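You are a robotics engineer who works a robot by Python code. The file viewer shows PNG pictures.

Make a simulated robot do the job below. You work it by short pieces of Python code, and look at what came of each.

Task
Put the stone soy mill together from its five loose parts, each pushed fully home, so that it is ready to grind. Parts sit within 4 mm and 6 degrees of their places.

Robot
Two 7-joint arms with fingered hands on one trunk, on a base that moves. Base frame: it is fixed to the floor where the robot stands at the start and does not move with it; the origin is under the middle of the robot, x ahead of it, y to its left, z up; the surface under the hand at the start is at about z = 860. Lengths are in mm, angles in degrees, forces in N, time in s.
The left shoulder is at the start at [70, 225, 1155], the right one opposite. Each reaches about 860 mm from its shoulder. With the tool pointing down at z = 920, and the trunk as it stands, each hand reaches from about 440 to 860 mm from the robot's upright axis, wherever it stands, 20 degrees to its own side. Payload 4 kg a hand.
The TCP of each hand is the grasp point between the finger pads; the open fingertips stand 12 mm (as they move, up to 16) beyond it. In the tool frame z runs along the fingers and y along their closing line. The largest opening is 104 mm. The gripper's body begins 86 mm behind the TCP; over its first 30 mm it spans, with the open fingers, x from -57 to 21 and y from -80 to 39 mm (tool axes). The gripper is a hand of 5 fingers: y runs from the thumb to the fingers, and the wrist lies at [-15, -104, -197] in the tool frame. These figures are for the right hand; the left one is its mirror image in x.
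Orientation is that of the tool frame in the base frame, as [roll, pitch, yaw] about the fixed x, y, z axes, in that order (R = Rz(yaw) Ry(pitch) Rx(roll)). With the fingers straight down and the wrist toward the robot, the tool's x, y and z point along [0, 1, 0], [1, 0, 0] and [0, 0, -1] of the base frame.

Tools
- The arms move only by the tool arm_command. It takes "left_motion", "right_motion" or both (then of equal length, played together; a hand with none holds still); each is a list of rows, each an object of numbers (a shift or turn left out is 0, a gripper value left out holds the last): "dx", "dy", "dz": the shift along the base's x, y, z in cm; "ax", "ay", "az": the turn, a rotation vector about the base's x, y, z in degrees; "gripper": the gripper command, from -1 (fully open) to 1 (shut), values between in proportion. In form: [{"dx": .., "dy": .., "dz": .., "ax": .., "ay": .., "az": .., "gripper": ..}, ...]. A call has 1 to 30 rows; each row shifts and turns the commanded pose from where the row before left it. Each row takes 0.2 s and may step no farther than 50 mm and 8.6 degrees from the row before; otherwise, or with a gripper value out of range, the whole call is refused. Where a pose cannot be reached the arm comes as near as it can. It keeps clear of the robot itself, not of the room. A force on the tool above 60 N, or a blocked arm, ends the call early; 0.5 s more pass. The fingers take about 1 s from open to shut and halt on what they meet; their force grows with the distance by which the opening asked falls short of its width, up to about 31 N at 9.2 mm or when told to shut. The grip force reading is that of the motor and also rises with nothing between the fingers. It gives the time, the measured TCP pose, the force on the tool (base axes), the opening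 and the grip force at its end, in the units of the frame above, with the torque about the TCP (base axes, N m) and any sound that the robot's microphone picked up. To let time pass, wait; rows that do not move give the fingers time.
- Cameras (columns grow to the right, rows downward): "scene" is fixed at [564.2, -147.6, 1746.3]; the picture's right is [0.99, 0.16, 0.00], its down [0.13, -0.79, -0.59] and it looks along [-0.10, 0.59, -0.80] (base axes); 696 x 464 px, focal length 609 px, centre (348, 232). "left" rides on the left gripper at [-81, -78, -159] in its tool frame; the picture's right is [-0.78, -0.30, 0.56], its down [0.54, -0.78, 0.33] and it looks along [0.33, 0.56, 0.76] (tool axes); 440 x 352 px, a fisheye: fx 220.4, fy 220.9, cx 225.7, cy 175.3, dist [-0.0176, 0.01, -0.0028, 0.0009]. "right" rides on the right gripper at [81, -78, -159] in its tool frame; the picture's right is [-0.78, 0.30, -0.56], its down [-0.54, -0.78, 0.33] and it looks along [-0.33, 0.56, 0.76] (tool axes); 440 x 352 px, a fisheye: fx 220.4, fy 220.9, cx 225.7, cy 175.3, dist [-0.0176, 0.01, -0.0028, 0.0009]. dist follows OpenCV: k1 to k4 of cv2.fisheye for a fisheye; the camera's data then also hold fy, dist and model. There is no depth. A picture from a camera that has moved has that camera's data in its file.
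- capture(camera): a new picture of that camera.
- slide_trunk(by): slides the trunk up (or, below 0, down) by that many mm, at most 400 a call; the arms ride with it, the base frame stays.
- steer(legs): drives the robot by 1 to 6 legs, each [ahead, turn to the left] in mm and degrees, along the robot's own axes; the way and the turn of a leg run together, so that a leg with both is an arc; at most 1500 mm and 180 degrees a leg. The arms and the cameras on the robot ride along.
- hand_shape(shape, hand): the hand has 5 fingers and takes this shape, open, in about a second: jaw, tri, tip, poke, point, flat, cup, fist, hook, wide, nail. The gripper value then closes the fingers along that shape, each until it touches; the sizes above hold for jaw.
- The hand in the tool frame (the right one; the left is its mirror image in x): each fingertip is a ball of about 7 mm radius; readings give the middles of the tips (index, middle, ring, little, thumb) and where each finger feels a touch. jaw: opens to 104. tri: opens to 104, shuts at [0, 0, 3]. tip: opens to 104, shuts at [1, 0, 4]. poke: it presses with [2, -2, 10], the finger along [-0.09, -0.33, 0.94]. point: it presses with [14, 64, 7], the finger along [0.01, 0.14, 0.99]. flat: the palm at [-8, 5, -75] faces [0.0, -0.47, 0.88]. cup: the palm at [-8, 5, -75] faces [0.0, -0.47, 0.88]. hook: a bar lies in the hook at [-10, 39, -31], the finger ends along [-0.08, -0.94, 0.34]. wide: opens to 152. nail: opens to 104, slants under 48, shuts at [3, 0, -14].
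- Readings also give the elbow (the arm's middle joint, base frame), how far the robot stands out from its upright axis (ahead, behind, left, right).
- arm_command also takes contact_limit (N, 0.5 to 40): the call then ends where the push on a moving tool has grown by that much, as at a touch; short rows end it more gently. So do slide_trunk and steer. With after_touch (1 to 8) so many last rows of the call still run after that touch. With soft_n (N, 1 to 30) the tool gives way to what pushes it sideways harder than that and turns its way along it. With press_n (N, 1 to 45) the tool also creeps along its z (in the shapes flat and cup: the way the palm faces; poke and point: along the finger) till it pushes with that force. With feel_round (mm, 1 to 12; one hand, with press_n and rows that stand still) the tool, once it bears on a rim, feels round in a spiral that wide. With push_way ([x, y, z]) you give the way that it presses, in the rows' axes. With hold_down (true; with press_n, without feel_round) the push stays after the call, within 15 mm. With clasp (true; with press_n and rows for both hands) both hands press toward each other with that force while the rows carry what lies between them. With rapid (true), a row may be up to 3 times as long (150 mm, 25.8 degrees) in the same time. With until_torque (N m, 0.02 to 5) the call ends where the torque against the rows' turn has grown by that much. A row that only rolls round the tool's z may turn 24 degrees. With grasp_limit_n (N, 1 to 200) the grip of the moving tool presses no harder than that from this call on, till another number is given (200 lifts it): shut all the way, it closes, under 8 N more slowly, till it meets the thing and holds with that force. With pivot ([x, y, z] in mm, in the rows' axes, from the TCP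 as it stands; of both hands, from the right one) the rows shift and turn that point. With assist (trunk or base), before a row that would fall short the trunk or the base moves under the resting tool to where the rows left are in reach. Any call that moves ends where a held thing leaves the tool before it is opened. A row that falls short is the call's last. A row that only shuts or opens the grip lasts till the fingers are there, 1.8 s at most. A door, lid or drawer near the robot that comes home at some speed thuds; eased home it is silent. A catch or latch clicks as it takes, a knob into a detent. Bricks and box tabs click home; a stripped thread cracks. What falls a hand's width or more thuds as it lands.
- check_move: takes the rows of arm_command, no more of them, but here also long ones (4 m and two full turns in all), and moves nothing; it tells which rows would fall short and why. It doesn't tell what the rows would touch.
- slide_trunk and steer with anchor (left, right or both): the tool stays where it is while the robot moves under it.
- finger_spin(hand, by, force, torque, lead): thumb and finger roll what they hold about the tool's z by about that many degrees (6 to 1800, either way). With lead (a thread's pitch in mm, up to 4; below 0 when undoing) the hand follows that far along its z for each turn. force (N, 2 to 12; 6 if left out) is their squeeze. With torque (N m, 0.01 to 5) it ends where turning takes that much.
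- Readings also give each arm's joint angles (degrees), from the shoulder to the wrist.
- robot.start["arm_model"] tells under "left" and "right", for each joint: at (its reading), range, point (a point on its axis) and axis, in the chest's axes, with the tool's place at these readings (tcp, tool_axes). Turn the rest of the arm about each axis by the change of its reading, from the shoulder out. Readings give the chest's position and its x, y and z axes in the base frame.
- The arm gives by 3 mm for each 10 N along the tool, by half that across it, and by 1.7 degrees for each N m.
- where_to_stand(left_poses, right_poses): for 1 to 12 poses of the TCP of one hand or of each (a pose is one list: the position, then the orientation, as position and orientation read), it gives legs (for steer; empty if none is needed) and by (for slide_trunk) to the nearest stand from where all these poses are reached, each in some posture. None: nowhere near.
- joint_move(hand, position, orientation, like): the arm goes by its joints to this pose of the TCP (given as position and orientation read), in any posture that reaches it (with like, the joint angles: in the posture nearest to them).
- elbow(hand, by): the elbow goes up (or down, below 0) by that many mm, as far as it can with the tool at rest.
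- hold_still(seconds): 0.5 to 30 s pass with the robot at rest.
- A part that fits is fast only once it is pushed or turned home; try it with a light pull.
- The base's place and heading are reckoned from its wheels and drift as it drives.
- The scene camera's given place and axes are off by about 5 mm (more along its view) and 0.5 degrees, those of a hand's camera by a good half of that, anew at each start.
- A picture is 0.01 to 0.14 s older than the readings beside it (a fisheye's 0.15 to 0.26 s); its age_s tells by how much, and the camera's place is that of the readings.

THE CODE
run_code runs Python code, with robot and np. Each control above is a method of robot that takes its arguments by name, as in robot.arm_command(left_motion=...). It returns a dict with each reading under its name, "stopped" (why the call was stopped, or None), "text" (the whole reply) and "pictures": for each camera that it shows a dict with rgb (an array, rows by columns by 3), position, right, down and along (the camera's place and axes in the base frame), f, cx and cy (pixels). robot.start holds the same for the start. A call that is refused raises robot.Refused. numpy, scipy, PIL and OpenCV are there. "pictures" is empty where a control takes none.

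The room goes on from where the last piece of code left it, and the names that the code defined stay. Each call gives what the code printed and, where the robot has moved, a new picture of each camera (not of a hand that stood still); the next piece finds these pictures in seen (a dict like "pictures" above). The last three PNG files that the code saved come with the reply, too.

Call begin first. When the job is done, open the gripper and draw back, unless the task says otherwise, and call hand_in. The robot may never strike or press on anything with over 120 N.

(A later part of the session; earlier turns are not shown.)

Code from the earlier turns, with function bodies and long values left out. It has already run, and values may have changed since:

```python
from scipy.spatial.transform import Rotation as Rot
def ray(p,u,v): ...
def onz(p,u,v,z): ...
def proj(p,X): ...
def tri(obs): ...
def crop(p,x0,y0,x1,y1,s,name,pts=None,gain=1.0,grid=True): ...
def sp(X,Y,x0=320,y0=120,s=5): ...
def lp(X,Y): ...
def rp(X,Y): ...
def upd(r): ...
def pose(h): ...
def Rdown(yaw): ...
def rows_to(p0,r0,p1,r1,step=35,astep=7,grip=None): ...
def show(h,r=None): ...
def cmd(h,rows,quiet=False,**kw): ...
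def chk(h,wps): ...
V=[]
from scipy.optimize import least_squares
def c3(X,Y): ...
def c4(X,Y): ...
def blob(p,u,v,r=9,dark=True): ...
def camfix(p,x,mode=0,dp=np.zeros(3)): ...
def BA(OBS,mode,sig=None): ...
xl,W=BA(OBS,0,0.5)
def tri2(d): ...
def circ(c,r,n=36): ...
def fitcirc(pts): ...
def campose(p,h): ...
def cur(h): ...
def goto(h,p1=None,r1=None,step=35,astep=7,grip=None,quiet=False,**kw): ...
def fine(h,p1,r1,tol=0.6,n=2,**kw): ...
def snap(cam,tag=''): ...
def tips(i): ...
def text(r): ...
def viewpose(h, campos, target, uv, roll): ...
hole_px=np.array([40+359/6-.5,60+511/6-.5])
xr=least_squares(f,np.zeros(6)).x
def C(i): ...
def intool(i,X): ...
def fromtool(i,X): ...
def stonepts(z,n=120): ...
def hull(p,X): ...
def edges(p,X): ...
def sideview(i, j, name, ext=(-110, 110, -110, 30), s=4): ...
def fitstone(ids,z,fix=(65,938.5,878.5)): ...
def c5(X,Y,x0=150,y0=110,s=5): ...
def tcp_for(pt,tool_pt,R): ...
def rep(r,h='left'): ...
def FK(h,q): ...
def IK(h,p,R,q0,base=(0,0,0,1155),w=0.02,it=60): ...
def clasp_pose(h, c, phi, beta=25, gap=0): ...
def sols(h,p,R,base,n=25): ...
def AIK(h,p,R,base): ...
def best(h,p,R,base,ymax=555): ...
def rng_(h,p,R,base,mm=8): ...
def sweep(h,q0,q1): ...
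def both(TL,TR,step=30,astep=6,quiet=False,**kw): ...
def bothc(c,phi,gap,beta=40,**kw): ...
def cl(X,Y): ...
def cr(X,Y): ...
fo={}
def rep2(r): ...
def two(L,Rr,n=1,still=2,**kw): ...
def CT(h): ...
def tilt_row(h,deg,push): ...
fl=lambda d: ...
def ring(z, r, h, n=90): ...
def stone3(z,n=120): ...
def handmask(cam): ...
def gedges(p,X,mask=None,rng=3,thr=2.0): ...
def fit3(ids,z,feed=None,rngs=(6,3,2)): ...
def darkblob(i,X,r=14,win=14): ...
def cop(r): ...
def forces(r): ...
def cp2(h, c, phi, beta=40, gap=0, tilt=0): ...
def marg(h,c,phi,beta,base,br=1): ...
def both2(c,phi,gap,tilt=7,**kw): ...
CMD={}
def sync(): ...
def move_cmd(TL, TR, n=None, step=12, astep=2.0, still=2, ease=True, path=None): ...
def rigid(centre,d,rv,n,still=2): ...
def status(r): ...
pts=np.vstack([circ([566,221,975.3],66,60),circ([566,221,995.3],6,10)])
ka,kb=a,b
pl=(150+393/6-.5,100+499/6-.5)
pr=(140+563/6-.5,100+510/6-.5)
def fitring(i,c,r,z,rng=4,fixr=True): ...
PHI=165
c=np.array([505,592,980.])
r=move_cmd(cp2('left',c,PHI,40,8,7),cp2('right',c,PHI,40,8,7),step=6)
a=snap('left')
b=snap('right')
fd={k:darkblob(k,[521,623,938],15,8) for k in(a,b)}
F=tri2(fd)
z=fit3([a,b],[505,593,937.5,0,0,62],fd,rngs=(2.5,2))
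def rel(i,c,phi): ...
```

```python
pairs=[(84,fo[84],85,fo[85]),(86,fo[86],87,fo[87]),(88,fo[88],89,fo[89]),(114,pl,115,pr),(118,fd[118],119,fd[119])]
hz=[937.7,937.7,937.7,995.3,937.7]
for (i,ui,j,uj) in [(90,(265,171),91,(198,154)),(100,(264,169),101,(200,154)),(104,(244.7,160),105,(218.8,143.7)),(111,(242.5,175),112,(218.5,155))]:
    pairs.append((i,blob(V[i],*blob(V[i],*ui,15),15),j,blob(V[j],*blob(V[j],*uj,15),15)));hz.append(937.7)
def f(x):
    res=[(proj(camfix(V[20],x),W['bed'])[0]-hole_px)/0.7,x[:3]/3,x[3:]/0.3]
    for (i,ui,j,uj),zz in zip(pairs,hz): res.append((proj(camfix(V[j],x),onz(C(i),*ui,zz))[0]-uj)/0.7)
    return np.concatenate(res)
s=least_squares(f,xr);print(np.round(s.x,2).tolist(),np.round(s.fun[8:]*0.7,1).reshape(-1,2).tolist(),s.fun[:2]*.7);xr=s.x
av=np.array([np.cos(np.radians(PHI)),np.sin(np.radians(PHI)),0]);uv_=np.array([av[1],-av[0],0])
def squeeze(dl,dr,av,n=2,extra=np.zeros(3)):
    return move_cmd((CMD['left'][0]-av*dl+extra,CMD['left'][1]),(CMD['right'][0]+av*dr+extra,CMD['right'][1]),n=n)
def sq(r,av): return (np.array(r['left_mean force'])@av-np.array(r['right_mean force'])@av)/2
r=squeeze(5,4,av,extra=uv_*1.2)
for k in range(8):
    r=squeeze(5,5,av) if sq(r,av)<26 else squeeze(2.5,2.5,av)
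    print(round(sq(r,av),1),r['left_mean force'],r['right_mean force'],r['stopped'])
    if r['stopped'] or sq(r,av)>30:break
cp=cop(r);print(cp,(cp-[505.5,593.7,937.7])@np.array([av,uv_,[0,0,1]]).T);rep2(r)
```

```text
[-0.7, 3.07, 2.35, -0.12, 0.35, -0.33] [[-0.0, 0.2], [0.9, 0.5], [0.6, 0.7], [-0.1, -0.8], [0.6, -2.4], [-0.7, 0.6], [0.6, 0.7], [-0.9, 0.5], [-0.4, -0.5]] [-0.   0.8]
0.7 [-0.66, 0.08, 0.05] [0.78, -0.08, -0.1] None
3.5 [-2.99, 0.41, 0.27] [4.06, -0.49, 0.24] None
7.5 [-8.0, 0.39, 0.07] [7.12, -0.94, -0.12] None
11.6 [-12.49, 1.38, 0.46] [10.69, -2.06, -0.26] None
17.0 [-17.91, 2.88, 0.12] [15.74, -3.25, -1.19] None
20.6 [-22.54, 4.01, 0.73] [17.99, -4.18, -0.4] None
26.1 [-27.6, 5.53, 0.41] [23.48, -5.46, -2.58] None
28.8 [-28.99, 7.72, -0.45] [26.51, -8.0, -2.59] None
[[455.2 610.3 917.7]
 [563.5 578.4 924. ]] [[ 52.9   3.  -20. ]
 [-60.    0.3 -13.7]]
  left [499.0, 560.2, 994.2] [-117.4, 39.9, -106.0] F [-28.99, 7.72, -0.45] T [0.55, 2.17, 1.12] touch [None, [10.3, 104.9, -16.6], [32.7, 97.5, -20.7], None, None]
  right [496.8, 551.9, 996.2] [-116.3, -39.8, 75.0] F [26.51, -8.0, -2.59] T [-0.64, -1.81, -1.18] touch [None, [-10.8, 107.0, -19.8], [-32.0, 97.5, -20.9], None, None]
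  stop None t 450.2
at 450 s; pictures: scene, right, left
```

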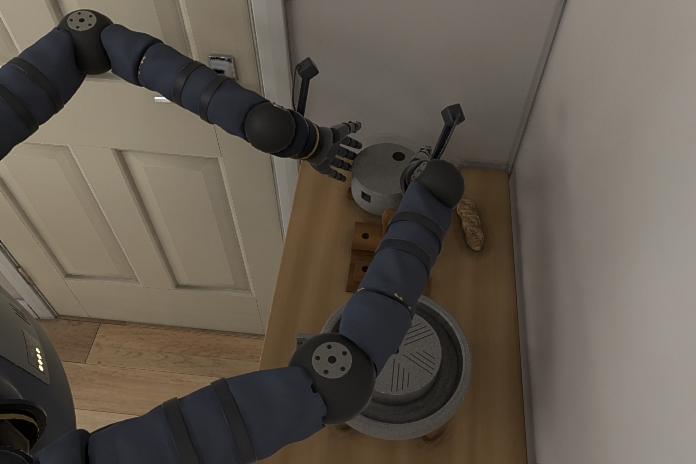

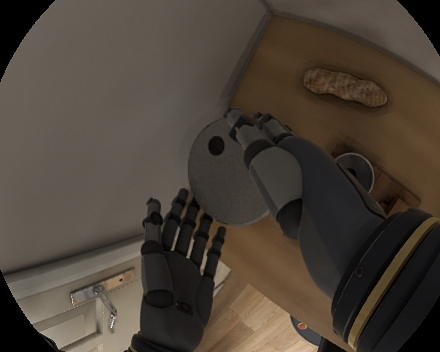

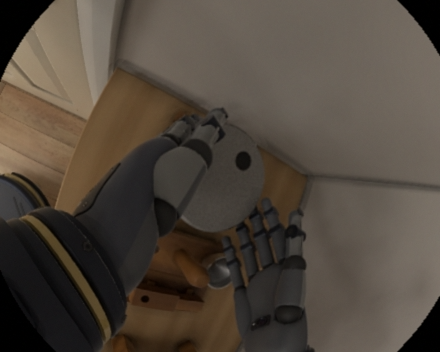

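```python
r=squeeze(2,2,av)
up=lambda dl,dr,n=4: move_cmd((CMD['left'][0]+[0,0,dl],CMD['left'][1]),(CMD['right'][0]+[0,0,dr],CMD['right'][1]),n=n)
r=up(10,9);status(r)
r=up(10,9);status(r)
LAST={'left':(243,160),'right':(216,145)}
def stone_now(phi_feed,show_=True,prior=None):
    a=snap('left');b=snap('right')
    fd={}
    for k,h in((a,'left'),(b,'right')):
        uv=LAST[h]
        for _ in range(3): uv=blob(V[k],*uv,15)
        fd[k]=uv;LAST[h]=uv
    F,e=tri2(fd);d=34.3*np.array([np.cos(np.radians(phi_feed)),np.sin(np.radians(phi_feed)),0])
    z=fit3([a,b],[*(F-d),0,0,phi_feed],fd,rngs=(3,2))
    print('feed',F,e,'px',np.round(list(fd.values()),1).tolist(),'L',fitring(a,z[:2],64.5,z[2]-2.7,2.5)[0],'R',fitring(b,z[:2],64.5,z[2]-2.7,2.5)[0],'tips z',tips(a)[1:3,2]-z[2],tips(b)[1:3,2]-z[2])
    if show_: crop(C(a),150,90,310,270,5,'a.png',stone3(z,40),1.5);crop(C(b),140,90,300,270,5,'b.png',stone3(z,40),1.5)
    return z,a,b
z,a,b=stone_now(60)
upd(robot.hold_still(seconds=3))
z,a,b=stone_now(z[5])
```

```text
[[-14.5, 16.0, -13.0], [26.2, -7.9, -8.7]] [-29.08, 10.37, -9.87] [28.99, -10.52, -9.0] [96.0, 30.0, -102.0, 92.0, -130.0, 59.0, 10.0] [88.0, 11.0, -90.0, 46.0, -59.0, 54.0, -109.0] [47.0, 550.0, 1180.0] [500.0, 98.0, 1143.0] 1155.7 None []
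[[-15.1, 13.5, -15.1], [28.3, -7.6, -8.9]] [-29.62, 10.41, -10.81] [29.89, -10.34, -8.45] [96.0, 30.0, -102.0, 92.0, -128.0, 59.0, 10.0] [89.0, 11.0, -89.0, 46.0, -59.0, 54.0, -108.0] [46.0, 549.0, 1184.0] [502.0, 95.0, 1146.0] 1155.7 None []
view 120 left 
view 121 right 
stone [512.6 592.9 945.7  -0.4   0.2  60.5] med 0.28 [66, 64]
feed [529.5 623.  946. ] [0.2, 0.2] px [[242.4, 162.0], [215.8, 144.7]] L [512.5 592.6] R [512.9 593.3] tips z [-13.8 -19.6] [ -9.1 -14.8]
view 122 left 
view 123 right 
stone [510.4 593.  945.4  -1.   -1.5  59. ] med 0.25 [67, 66]
feed [528.4 622.5 946.2] [0.2, 0.2] px [[242.4, 162.1], [215.6, 145.3]] L [512.1 592.5] R [511.4 592.3] tips z [-13.8 -20.9] [ -9.6 -16. ]
at 460 s; pictures: scene, right, left, a.png, b.png
```

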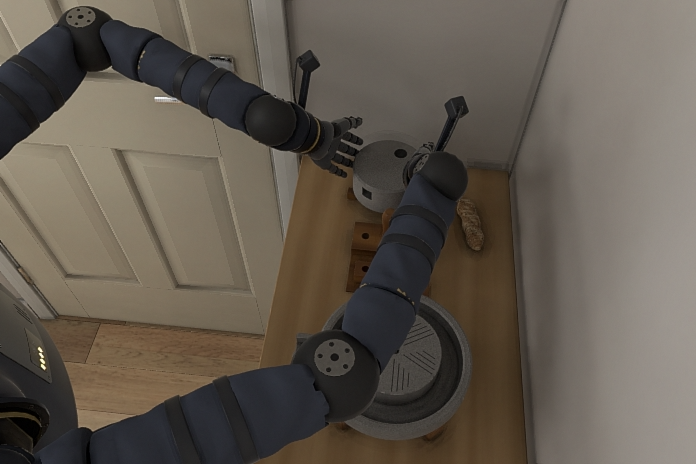

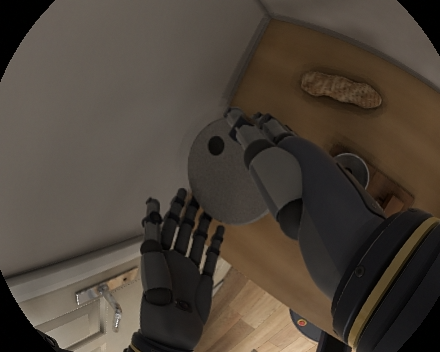

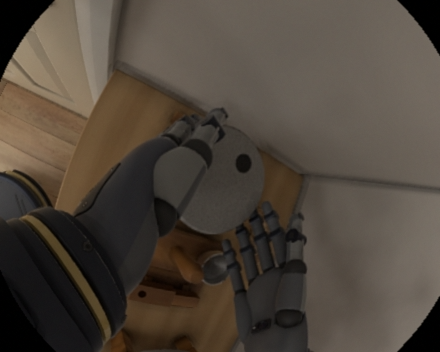

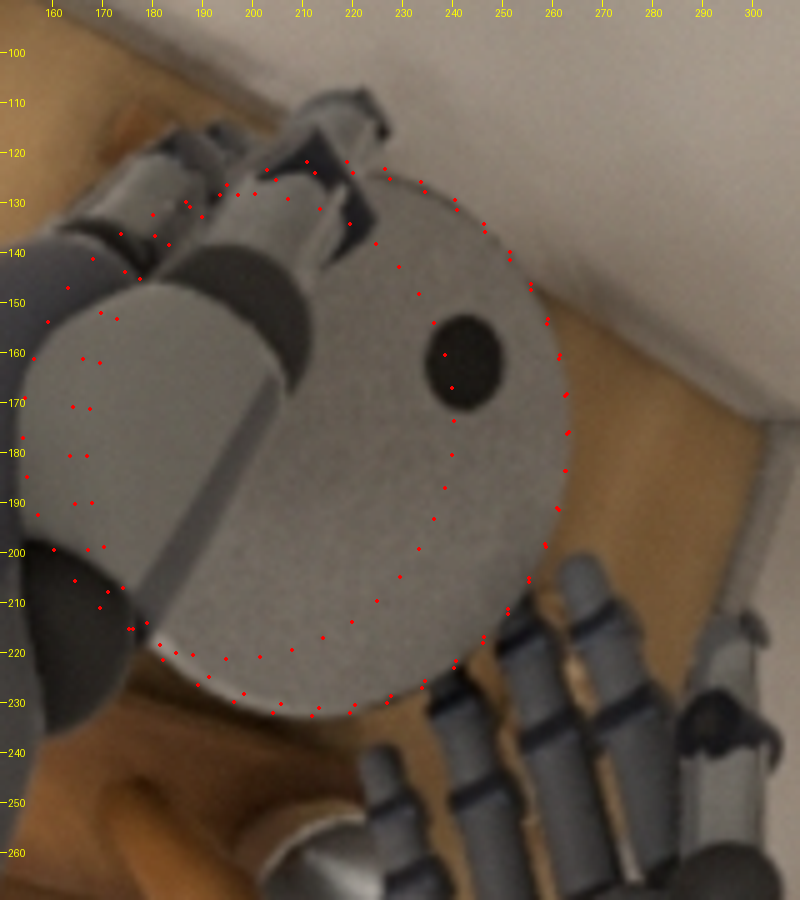

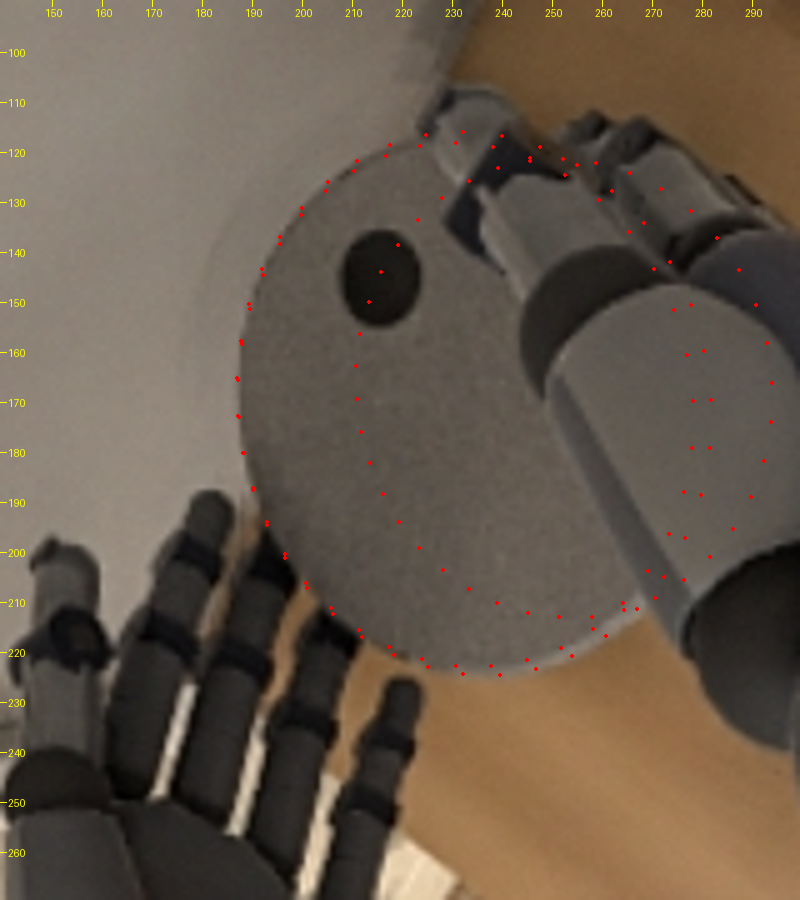

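```python
r=up(5,0,n=2);status(r)
c=np.array([512,593,930.]);PHI=165
def leg(c2,dphi,n):
    global c,PHI
    r=rigid(c,np.array(c2)-c,[0,0,dphi],n);c=np.array(c2,float);PHI+=dphi
    av=np.array([np.cos(np.radians(PHI)),np.sin(np.radians(PHI)),0])
    print('sq',round(sq(r,av),1),end=' ');status(r)
    ok=(not r['stopped']) and 24<sq(r,av)<42 and r['left_mean force'][2]+r['right_mean force'][2]<-16
    return ok
ok=leg([510,585,990],0,8)
if ok: ok=leg([510,570,1055],0,8)
if ok: z,a,b=stone_now(60)
```

```text
[[-16.3, 14.8, -14.1], [27.1, -7.4, -9.7]] [-30.11, 10.61, -9.63] [30.31, -10.91, -10.2] [97.0, 30.0, -102.0, 92.0, -128.0, 60.0, 9.0] [88.0, 11.0, -89.0, 46.0, -59.0, 54.0, -108.0] [46.0, 554.0, 1186.0] [502.0, 95.0, 1146.0] 1155.7 None []
sq 31.6 [[-15.5, 14.9, -12.4], [26.6, -8.4, -9.3]] [-29.49, 10.93, -8.46] [30.02, -11.0, -10.65] [102.0, 30.0, -98.0, 93.0, -121.0, 64.0, 5.0] [94.0, 13.0, -88.0, 49.0, -59.0, 58.0, -104.0] [41.0, 551.0, 1216.0] [507.0, 84.0, 1177.0] 1155.7 None []
sq 32.9 [[-13.1, 17.3, -10.8], [26.7, -7.8, -9.6]] [-31.03, 11.23, -8.07] [30.98, -11.31, -10.97] [109.0, 28.0, -96.0, 91.0, -114.0, 69.0, 1.0] [100.0, 15.0, -87.0, 51.0, -59.0, 63.0, -99.0] [43.0, 541.0, 1248.0] [510.0, 77.0, 1209.0] 1153.5 None []
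view 124 left 
view 125 right 
stone [ 511.   570.2 1073.3    0.4    4.5   58.7] med 0.24 [55, 64]
feed [ 528.8  599.7 1072.9] [0.1, 0.1] px [[238.7, 163.9], [214.8, 142.0]] L [507.4 570.4] R [507.5 571.7] tips z [ -7.7 -14.7] [-14.5 -21.4]
at 467 s; pictures: scene, right, left, a.png, b.png
```

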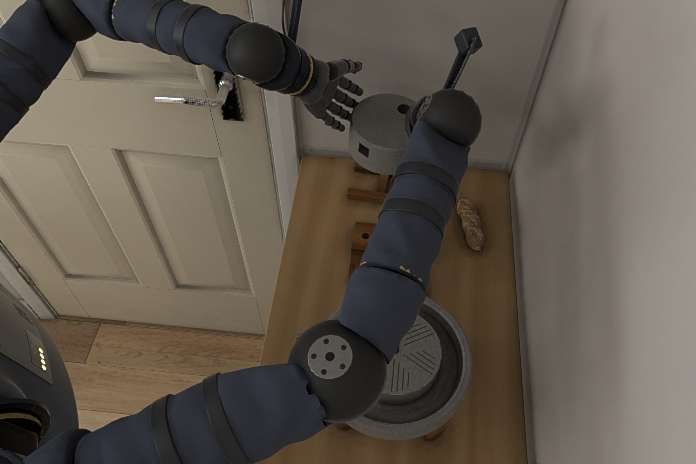

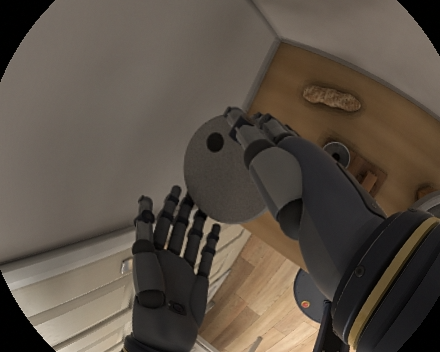

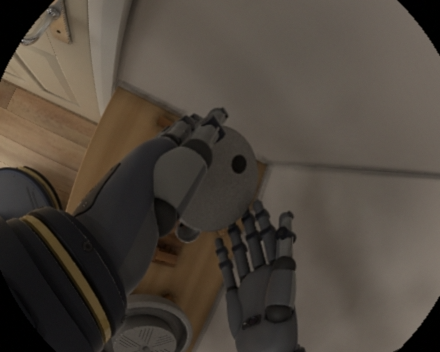

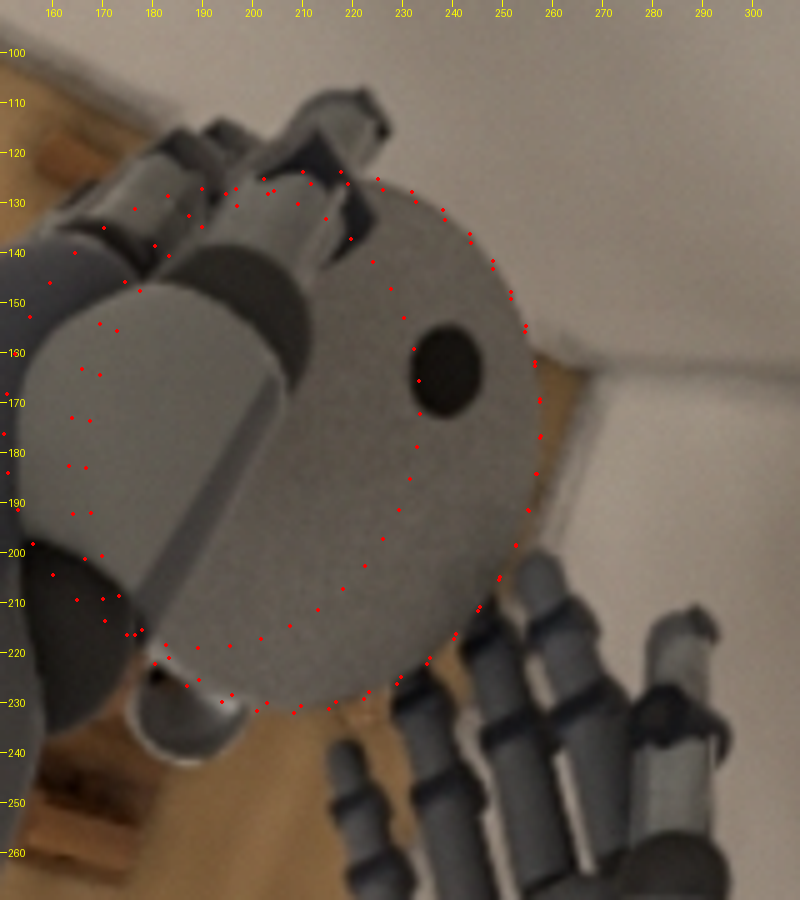

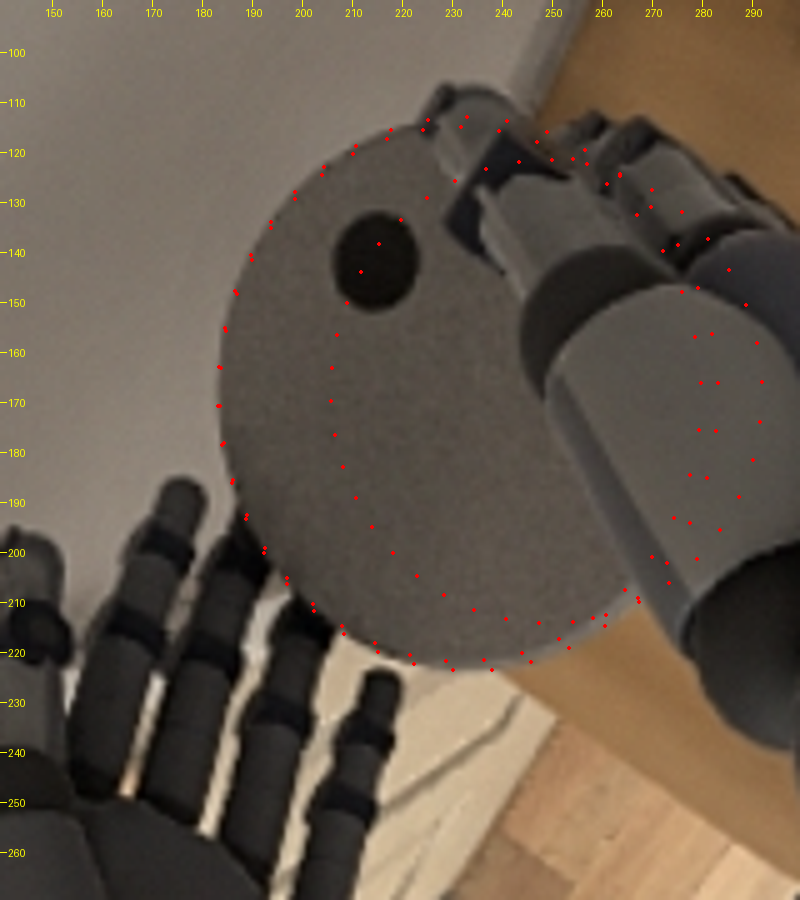

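```python
r=up(-4,4,n=3)
ok=leg([522,460,1056],-11,10)
if ok: ok=leg([545,340,1056],-12,10)
if ok: ok=leg([562,224,1056],-12,10)
z,a,b=stone_now(58.7-35)
```

```text
sq 34.8 [[-12.1, 16.3, -12.0], [23.5, -11.0, -9.7]] [-29.61, 17.79, -10.22] [30.49, -17.82, -8.87] [110.0, 24.0, -94.0, 100.0, -112.0, 69.0, 5.0] [107.0, 38.0, -95.0, 87.0, -66.0, 52.0, -75.0] [63.0, 527.0, 1261.0] [546.0, -54.0, 1236.0] 1154.5 None []
sq 36.2 [[-9.1, 19.6, -9.3], [21.3, -12.9, -10.4]] [-26.88, 24.3, -9.79] [26.79, -24.55, -9.9] [110.0, 15.0, -91.0, 102.0, -112.0, 68.0, 5.0] [114.0, 59.0, -99.0, 110.0, -77.0, 52.0, -57.0] [109.0, 498.0, 1265.0] [538.0, -176.0, 1229.0] 1155.7 None []
sq 37.2 [[-6.0, 20.0, -9.7], [15.4, -17.2, -7.0]] [-22.09, 30.13, -9.88] [21.99, -30.04, -8.97] [111.0, 5.0, -89.0, 100.0, -110.0, 65.0, 3.0] [118.0, 79.0, -96.0, 126.0, -83.0, 60.0, -47.0] [152.0, 456.0, 1274.0] [498.0, -280.0, 1192.0] 1155.3 None []
view 126 left 
view 127 right 
stone [ 557.8  229.3 1078.    -2.2    1.1   23.1] med 0.23 [59, 60]
feed [ 589.1  242.9 1078.2] [0.1, 0.1] px [[240.6, 160.2], [216.5, 145.0]] L [557.2 227.9] R [556.7 227.6] tips z [-12.8 -18.6] [-10.5 -16.5]
at 478 s; pictures: scene, right, left, a.png, b.png
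```

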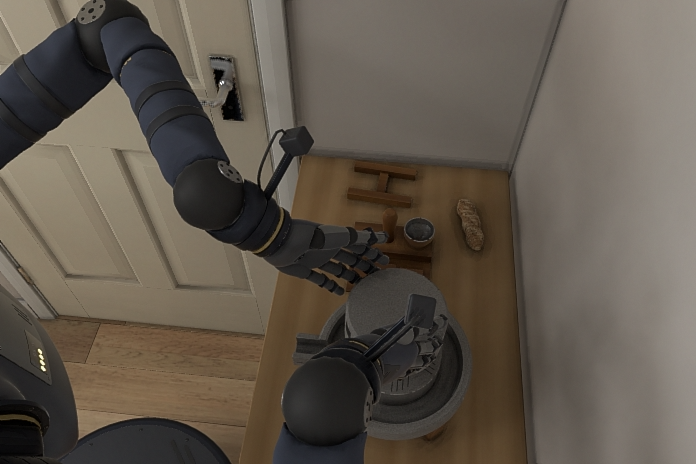

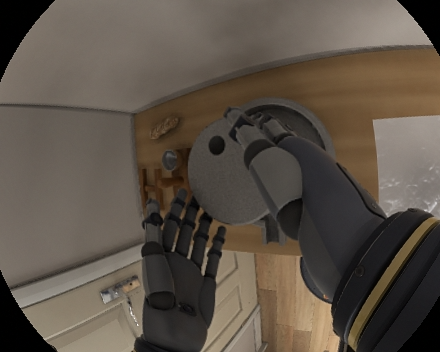

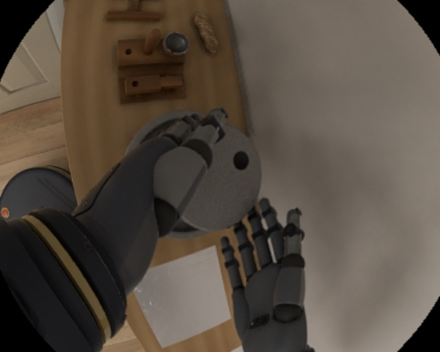

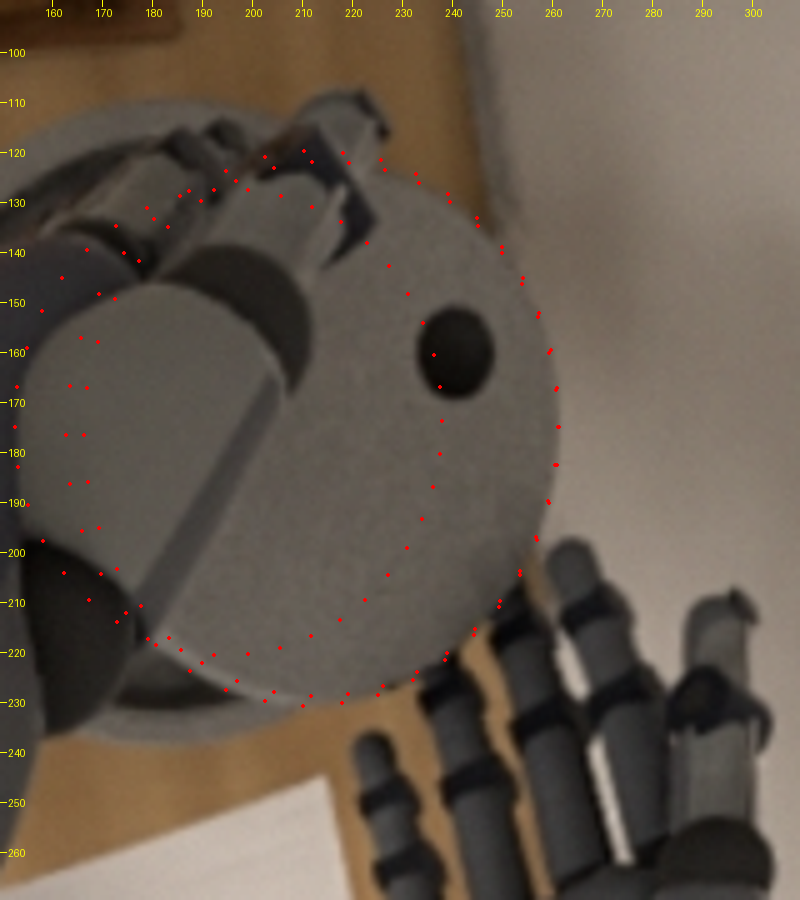

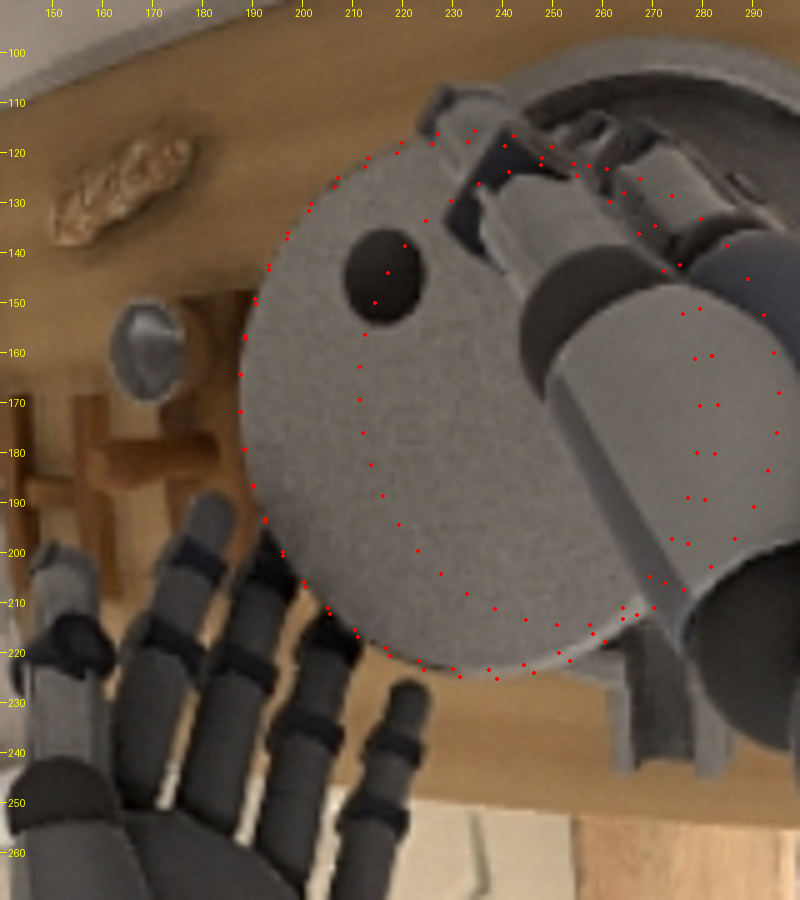

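```python
PB=(np.array(fitring(ka,[563,221],65.3,975)[0])+fitring(kb,[562,221],65.3,975)[0])/2;print(PB,fitring(ka,[563,221],65.3,975),fitring(kb,[562,221],65.3,975),onz(C(kb),*pr,995.3))
def bottom(z): return Rot.from_rotvec([z[3],z[4],0],degrees=True).apply([0,0,-60])+z[:3]
av=np.array([np.cos(np.radians(PHI)),np.sin(np.radians(PHI)),0])
r=squeeze(-2,-2,av);r=up(1.5,-0.5,n=2)
d=np.array([*(PB-bottom(z)[:2]),1001-bottom(z)[2]]);print(d)
ok=leg(c+d,0,6)
z,a,b=stone_now(z[5]);print('bottom',bottom(z))
s=snap('scene');crop(V[s],310,260,480,420,6,'c.png',None,1.6)
```

```text
[561.9 221.2] (array([562.5, 221.3]), 65.3, np.float64(0.4), 63) (array([561.3, 221.1]), 65.3, np.float64(0.44), 65) [561.7 221.4 995.3]
[  5.4  -5.8 -17. ]
sq 35.9 [[-4.5, 21.1, -8.6], [15.2, -14.5, -8.9]] [-21.17, 29.1, -9.3] [21.21, -29.19, -9.82] [109.0, 4.0, -90.0, 100.0, -112.0, 65.0, 4.0] [116.0, 81.0, -96.0, 126.0, -84.0, 58.0, -49.0] [161.0, 455.0, 1267.0] [492.0, -283.0, 1184.0] 1155.3 None []
view 128 left 
view 129 right 
stone [ 563.1  226.4 1060.9   -4.     0.3   20.2] med 0.33 [60, 62]
feed [ 595.8  237.9 1061.1] [0.7, 0.7] px [[240.0, 160.4], [215.6, 145.1]] L [564.  224.2] R [562.3 222.6] tips z [-12.2 -17.9] [-12.6 -17.8]
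bottom [ 562.8  222.1 1001.1]
view 130 scene
at 483 s; pictures: scene, right, left, a.png, b.png, c.png
```

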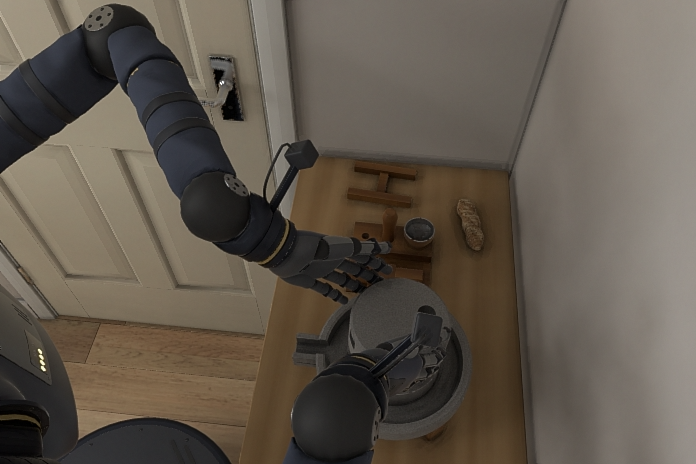

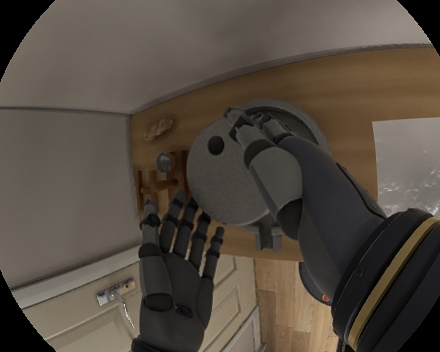

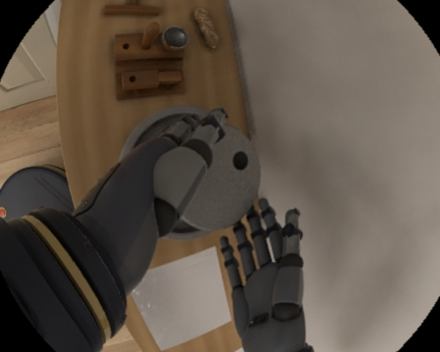

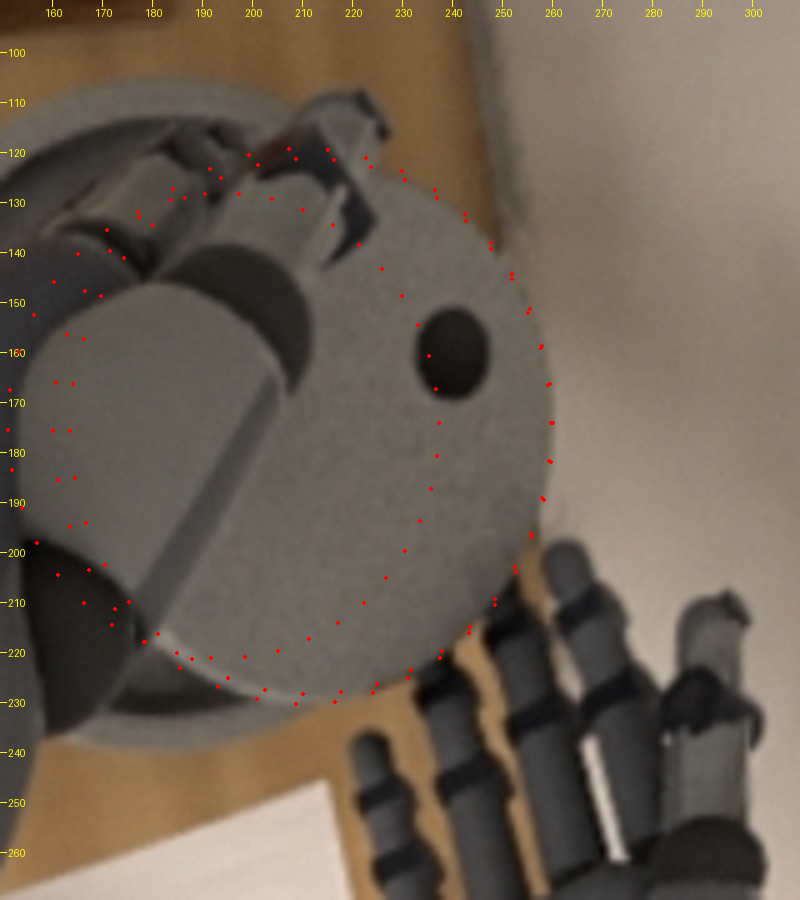

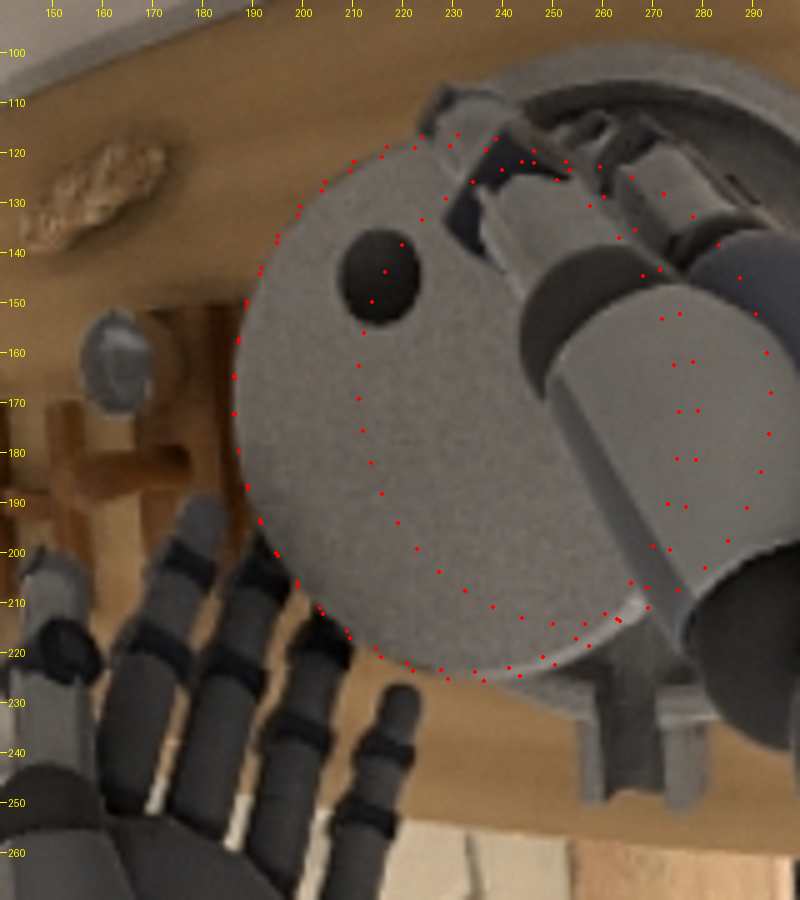

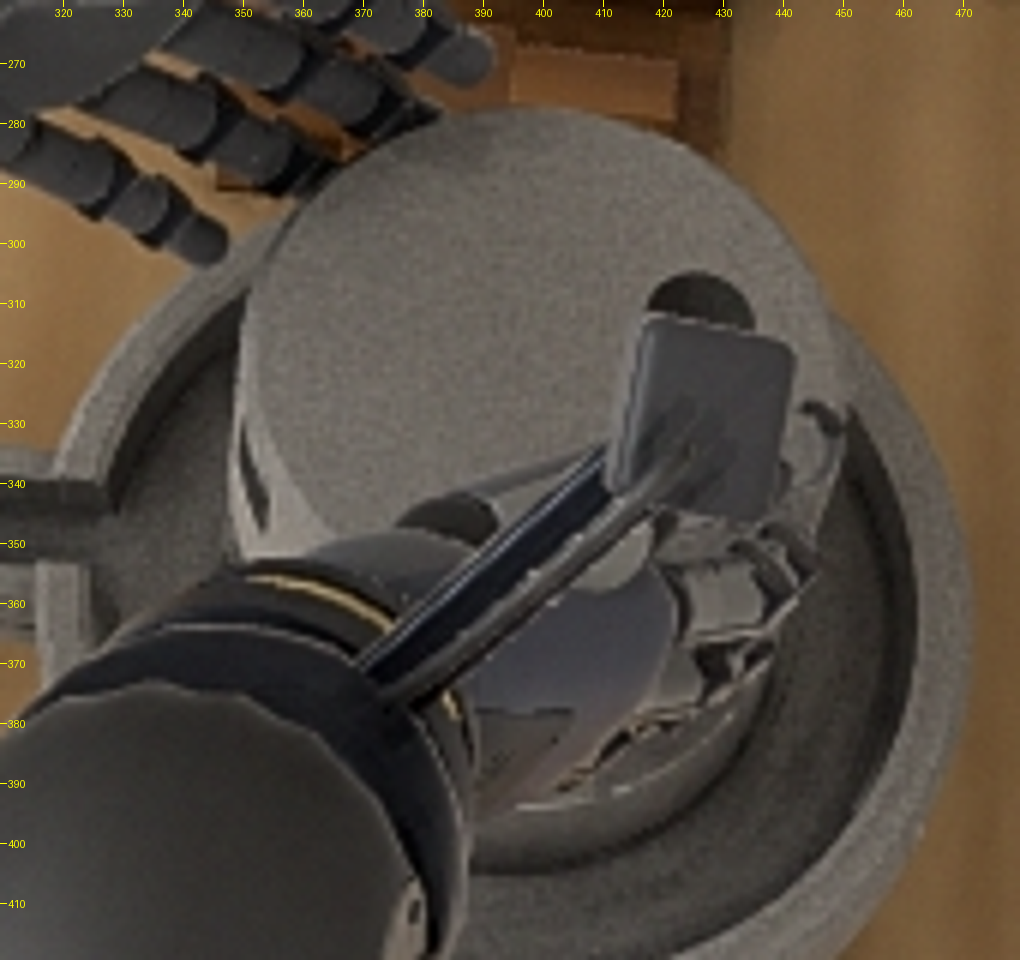

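```python
def tot(r): return np.array(r['left_mean force'])+np.array(r['right_mean force'])
def midp(): return (cur('left')[0]+cur('right')[0])/2
m0=midp();b0=bottom(z)
r=rigid(c,[-0.7,-1.0,-2.5],[0,0,0],1);c=c+[-0.7,-1.0,-2.5];print(tot(r),b0+midp()-m0)
for k in range(7):
    r=rigid(c,[0,0,-2.5],[0,0,0],1);c=c+[0,0,-2.5];print(tot(r),r['left_mean force'][2],b0+midp()-m0,[l for l in r['text'].split('\n') if 'sound' in l or 'heard' in l])
    if tot(r)[2]>-15 or r['stopped']:break
```

```text
[  0.    0.3 -19.6] [562.2 222.3 999.5]
[  0.1  -0.1 -19.2] -9.43 [560.8 222.5 997.2] []
[  0.5   0.2 -18.9] -9.42 [561.3 222.5 993.2] []
[ -0.3   0.1 -19.8] -9.9 [561.1 221.  991.6] []
[ -0.1   0.  -19.4] -9.69 [561.  221.4 988.8] []
[  0.8   0.1 -19.5] -10.04 [560.  220.9 985.7] []
[ -0.   -0.2 -19.2] -9.43 [560.6 221.7 983.6] []
[ -0.6  -0.1 -19.6] -9.97 [561.1 221.7 982. ] []
at 489 s; pictures: scene, right, left
```

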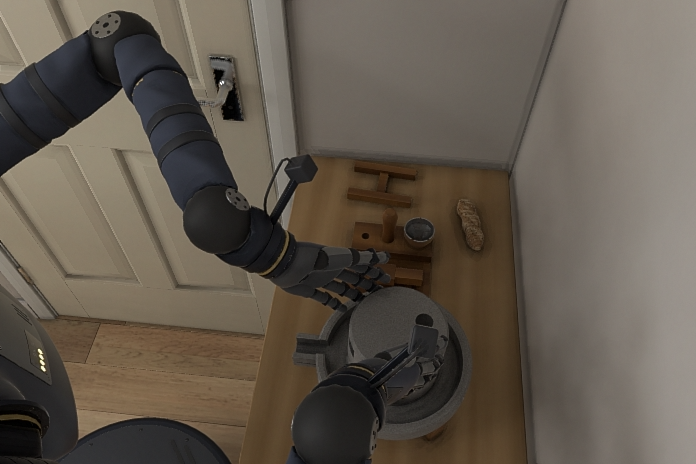

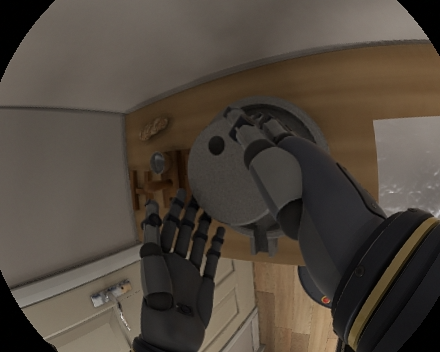

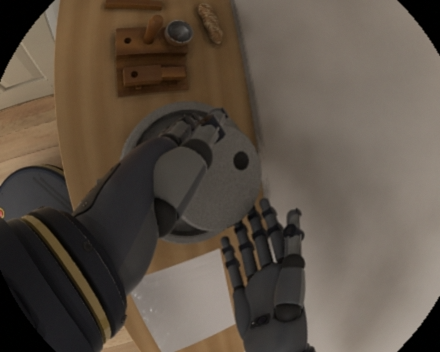

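```python
for k in range(14):
    r=rigid(c,[0,0,-2.5],[0,0,0],1);c=c+[0,0,-2.5];print(tot(r),r['left_mean force'][2],b0+midp()-m0,[l for l in r['text'].split('\n') if 'sound' in l or 'heard' in l or 'click' in l])
    if tot(r)[2]>6 or r['stopped']:break
z,a,b=stone_now(z[5]);print('bottom',bottom(z))
```

```text
[ -0.6  -0.4 -17.7] -9.44 [560.4 222.2 979.9] []
[ -1.1   0.2 -13.1] -7.26 [559.6 221.1 977.8] []
[-0.6 -1.7 -5.8] -2.96 [559.8 220.8 977.4] []
[-0.4 -1.7 -1.1] -0.95 [559.9 220.8 976.7] []
[-0.1 -0.9  5.4] 2.0 [559.4 220.9 976.3] []
[-0.2 -0.5 10.1] 4.5 [560.2 220.1 975.4] []
view 131 left 
view 132 right 
stone [ 561.9  225.5 1039.6   -4.8   -2.9   20.2] med 0.37 [53, 59]
feed [ 595.1  236.6 1040.9] [1.3, 1.3] px [[243.2, 161.1], [214.6, 146.3]] L [566.  222.4] R [562.9 220.3] tips z [-13.2 -20.8] [-13.1 -19.1]
bottom [565.  220.5 979.9]
at 496 s; pictures: scene, right, left, a.png, b.png
```

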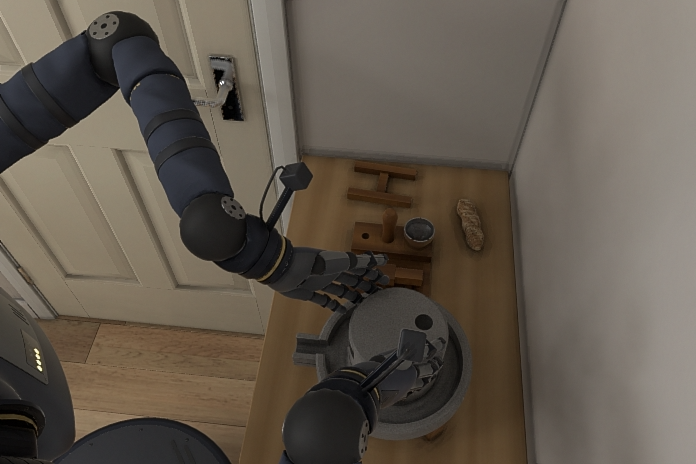

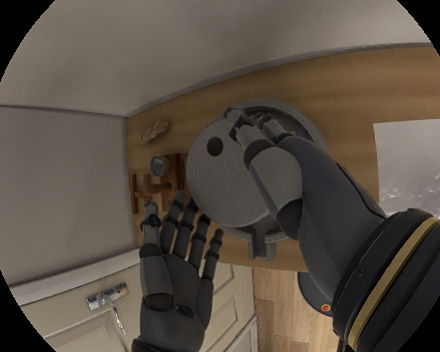

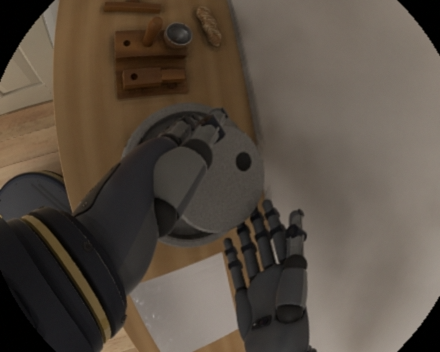

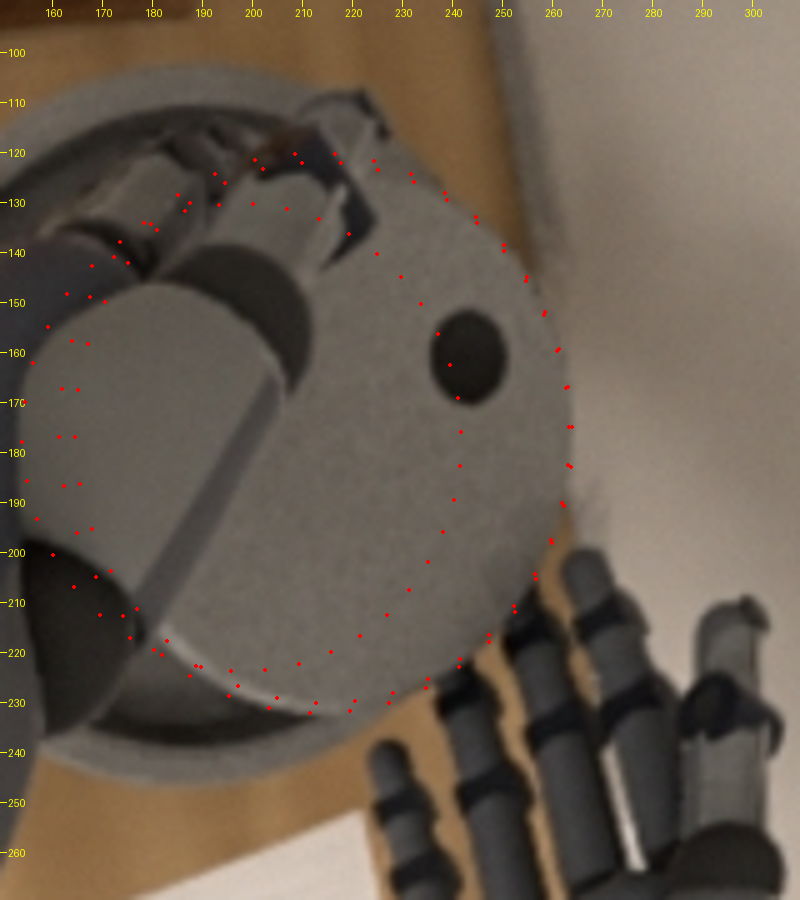

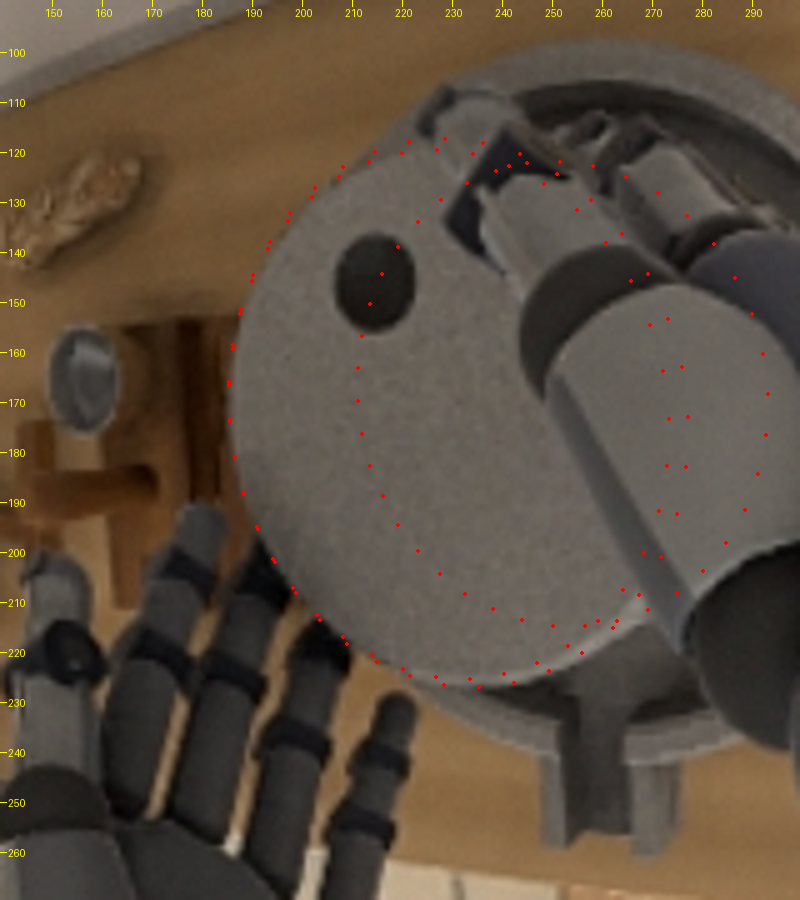

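```python
r=rigid(c,[0,0,3],[0,0,0],1);c=c+[0,0,3]
r=squeeze(-18,-18,av,n=6);rep2(r)
r=squeeze(-18,-18,av,n=6);rep2(r)
r=squeeze(-25,-25,av,n=5);rep2(r)
a=snap('left');b=snap('right')
fd={k:darkblob(k,[594,234,1037],14,8) for k in(a,b)};F=tri2(fd);print(F)
print(fitring(a,PB,64.5,1033),fitring(b,PB,64.5,1033))
z=fit3([a,b],[*PB,1036,0,0,21],fd,rngs=(3,2))
crop(C(a),150,90,310,270,5,'a.png',stone3(z,40),1.5);crop(C(b),140,90,300,270,5,'b.png',stone3(z,40),1.5)
s=snap('scene');crop(V[s],310,260,480,420,6,'c.png',None,1.6)
```

```text
left [529.6, 205.6, 1097.2] [-115.3, 40.7, -141.1] F [-9.99, 17.06, 0.84] T [1.26, 0.68, 0.55] touch [None, [11.0, 101.2, -11.8], [31.3, 91.8, -16.1], None, None]
  right [534.0, 186.6, 1100.4] [-114.9, -40.3, 40.1] F [12.77, -16.51, 2.69] T [-1.26, -1.08, -0.9] touch [None, [-10.7, 103.4, -15.2], [-30.9, 93.2, -16.6], None, None]
  stop None t 499.5 
  left [519.8, 207.9, 1099.9] [-111.7, 40.4, -140.3] F [-0.4, 2.31, 0.23] T [0.05, 0.03, 0.03] touch [None, [12.6, 99.1, -9.9], None, None, None]
  right [540.7, 177.1, 1098.8] [-112.0, -40.7, 40.0] F [5.92, -3.62, 2.4] T [-0.24, -0.52, -0.19] touch [None, [-12.2, 99.5, -10.1], None, None, None]
  stop None t 501.6 
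  left [502.3, 226.5, 1099.6] [-111.3, 40.2, -140.1] F [-0.15, -0.2, -0.03] T [0.0, 0.02, -0.01] touch None
  right [553.1, 159.5, 1098.6] [-110.7, -40.0, 39.7] F [-0.11, 0.02, -0.04] T [0.03, -0.01, 0.02] touch None
  stop None t 503.4 
view 133 left 
view 134 right 
(array([ 594.2,  236.6, 1038.1]), [0.1, 0.1])
(array([564.9, 220.2]), 64.5, np.float64(0.49), 79) (array([562.1, 223.5]), 64.5, np.float64(0.59), 77)
stone [ 563.3  220.9 1037.2    0.7    0.1   26.9] med 0.26 [81, 84]
view 135 scene
at 505 s; pictures: scene, right, left, a.png, b.png, c.png
```

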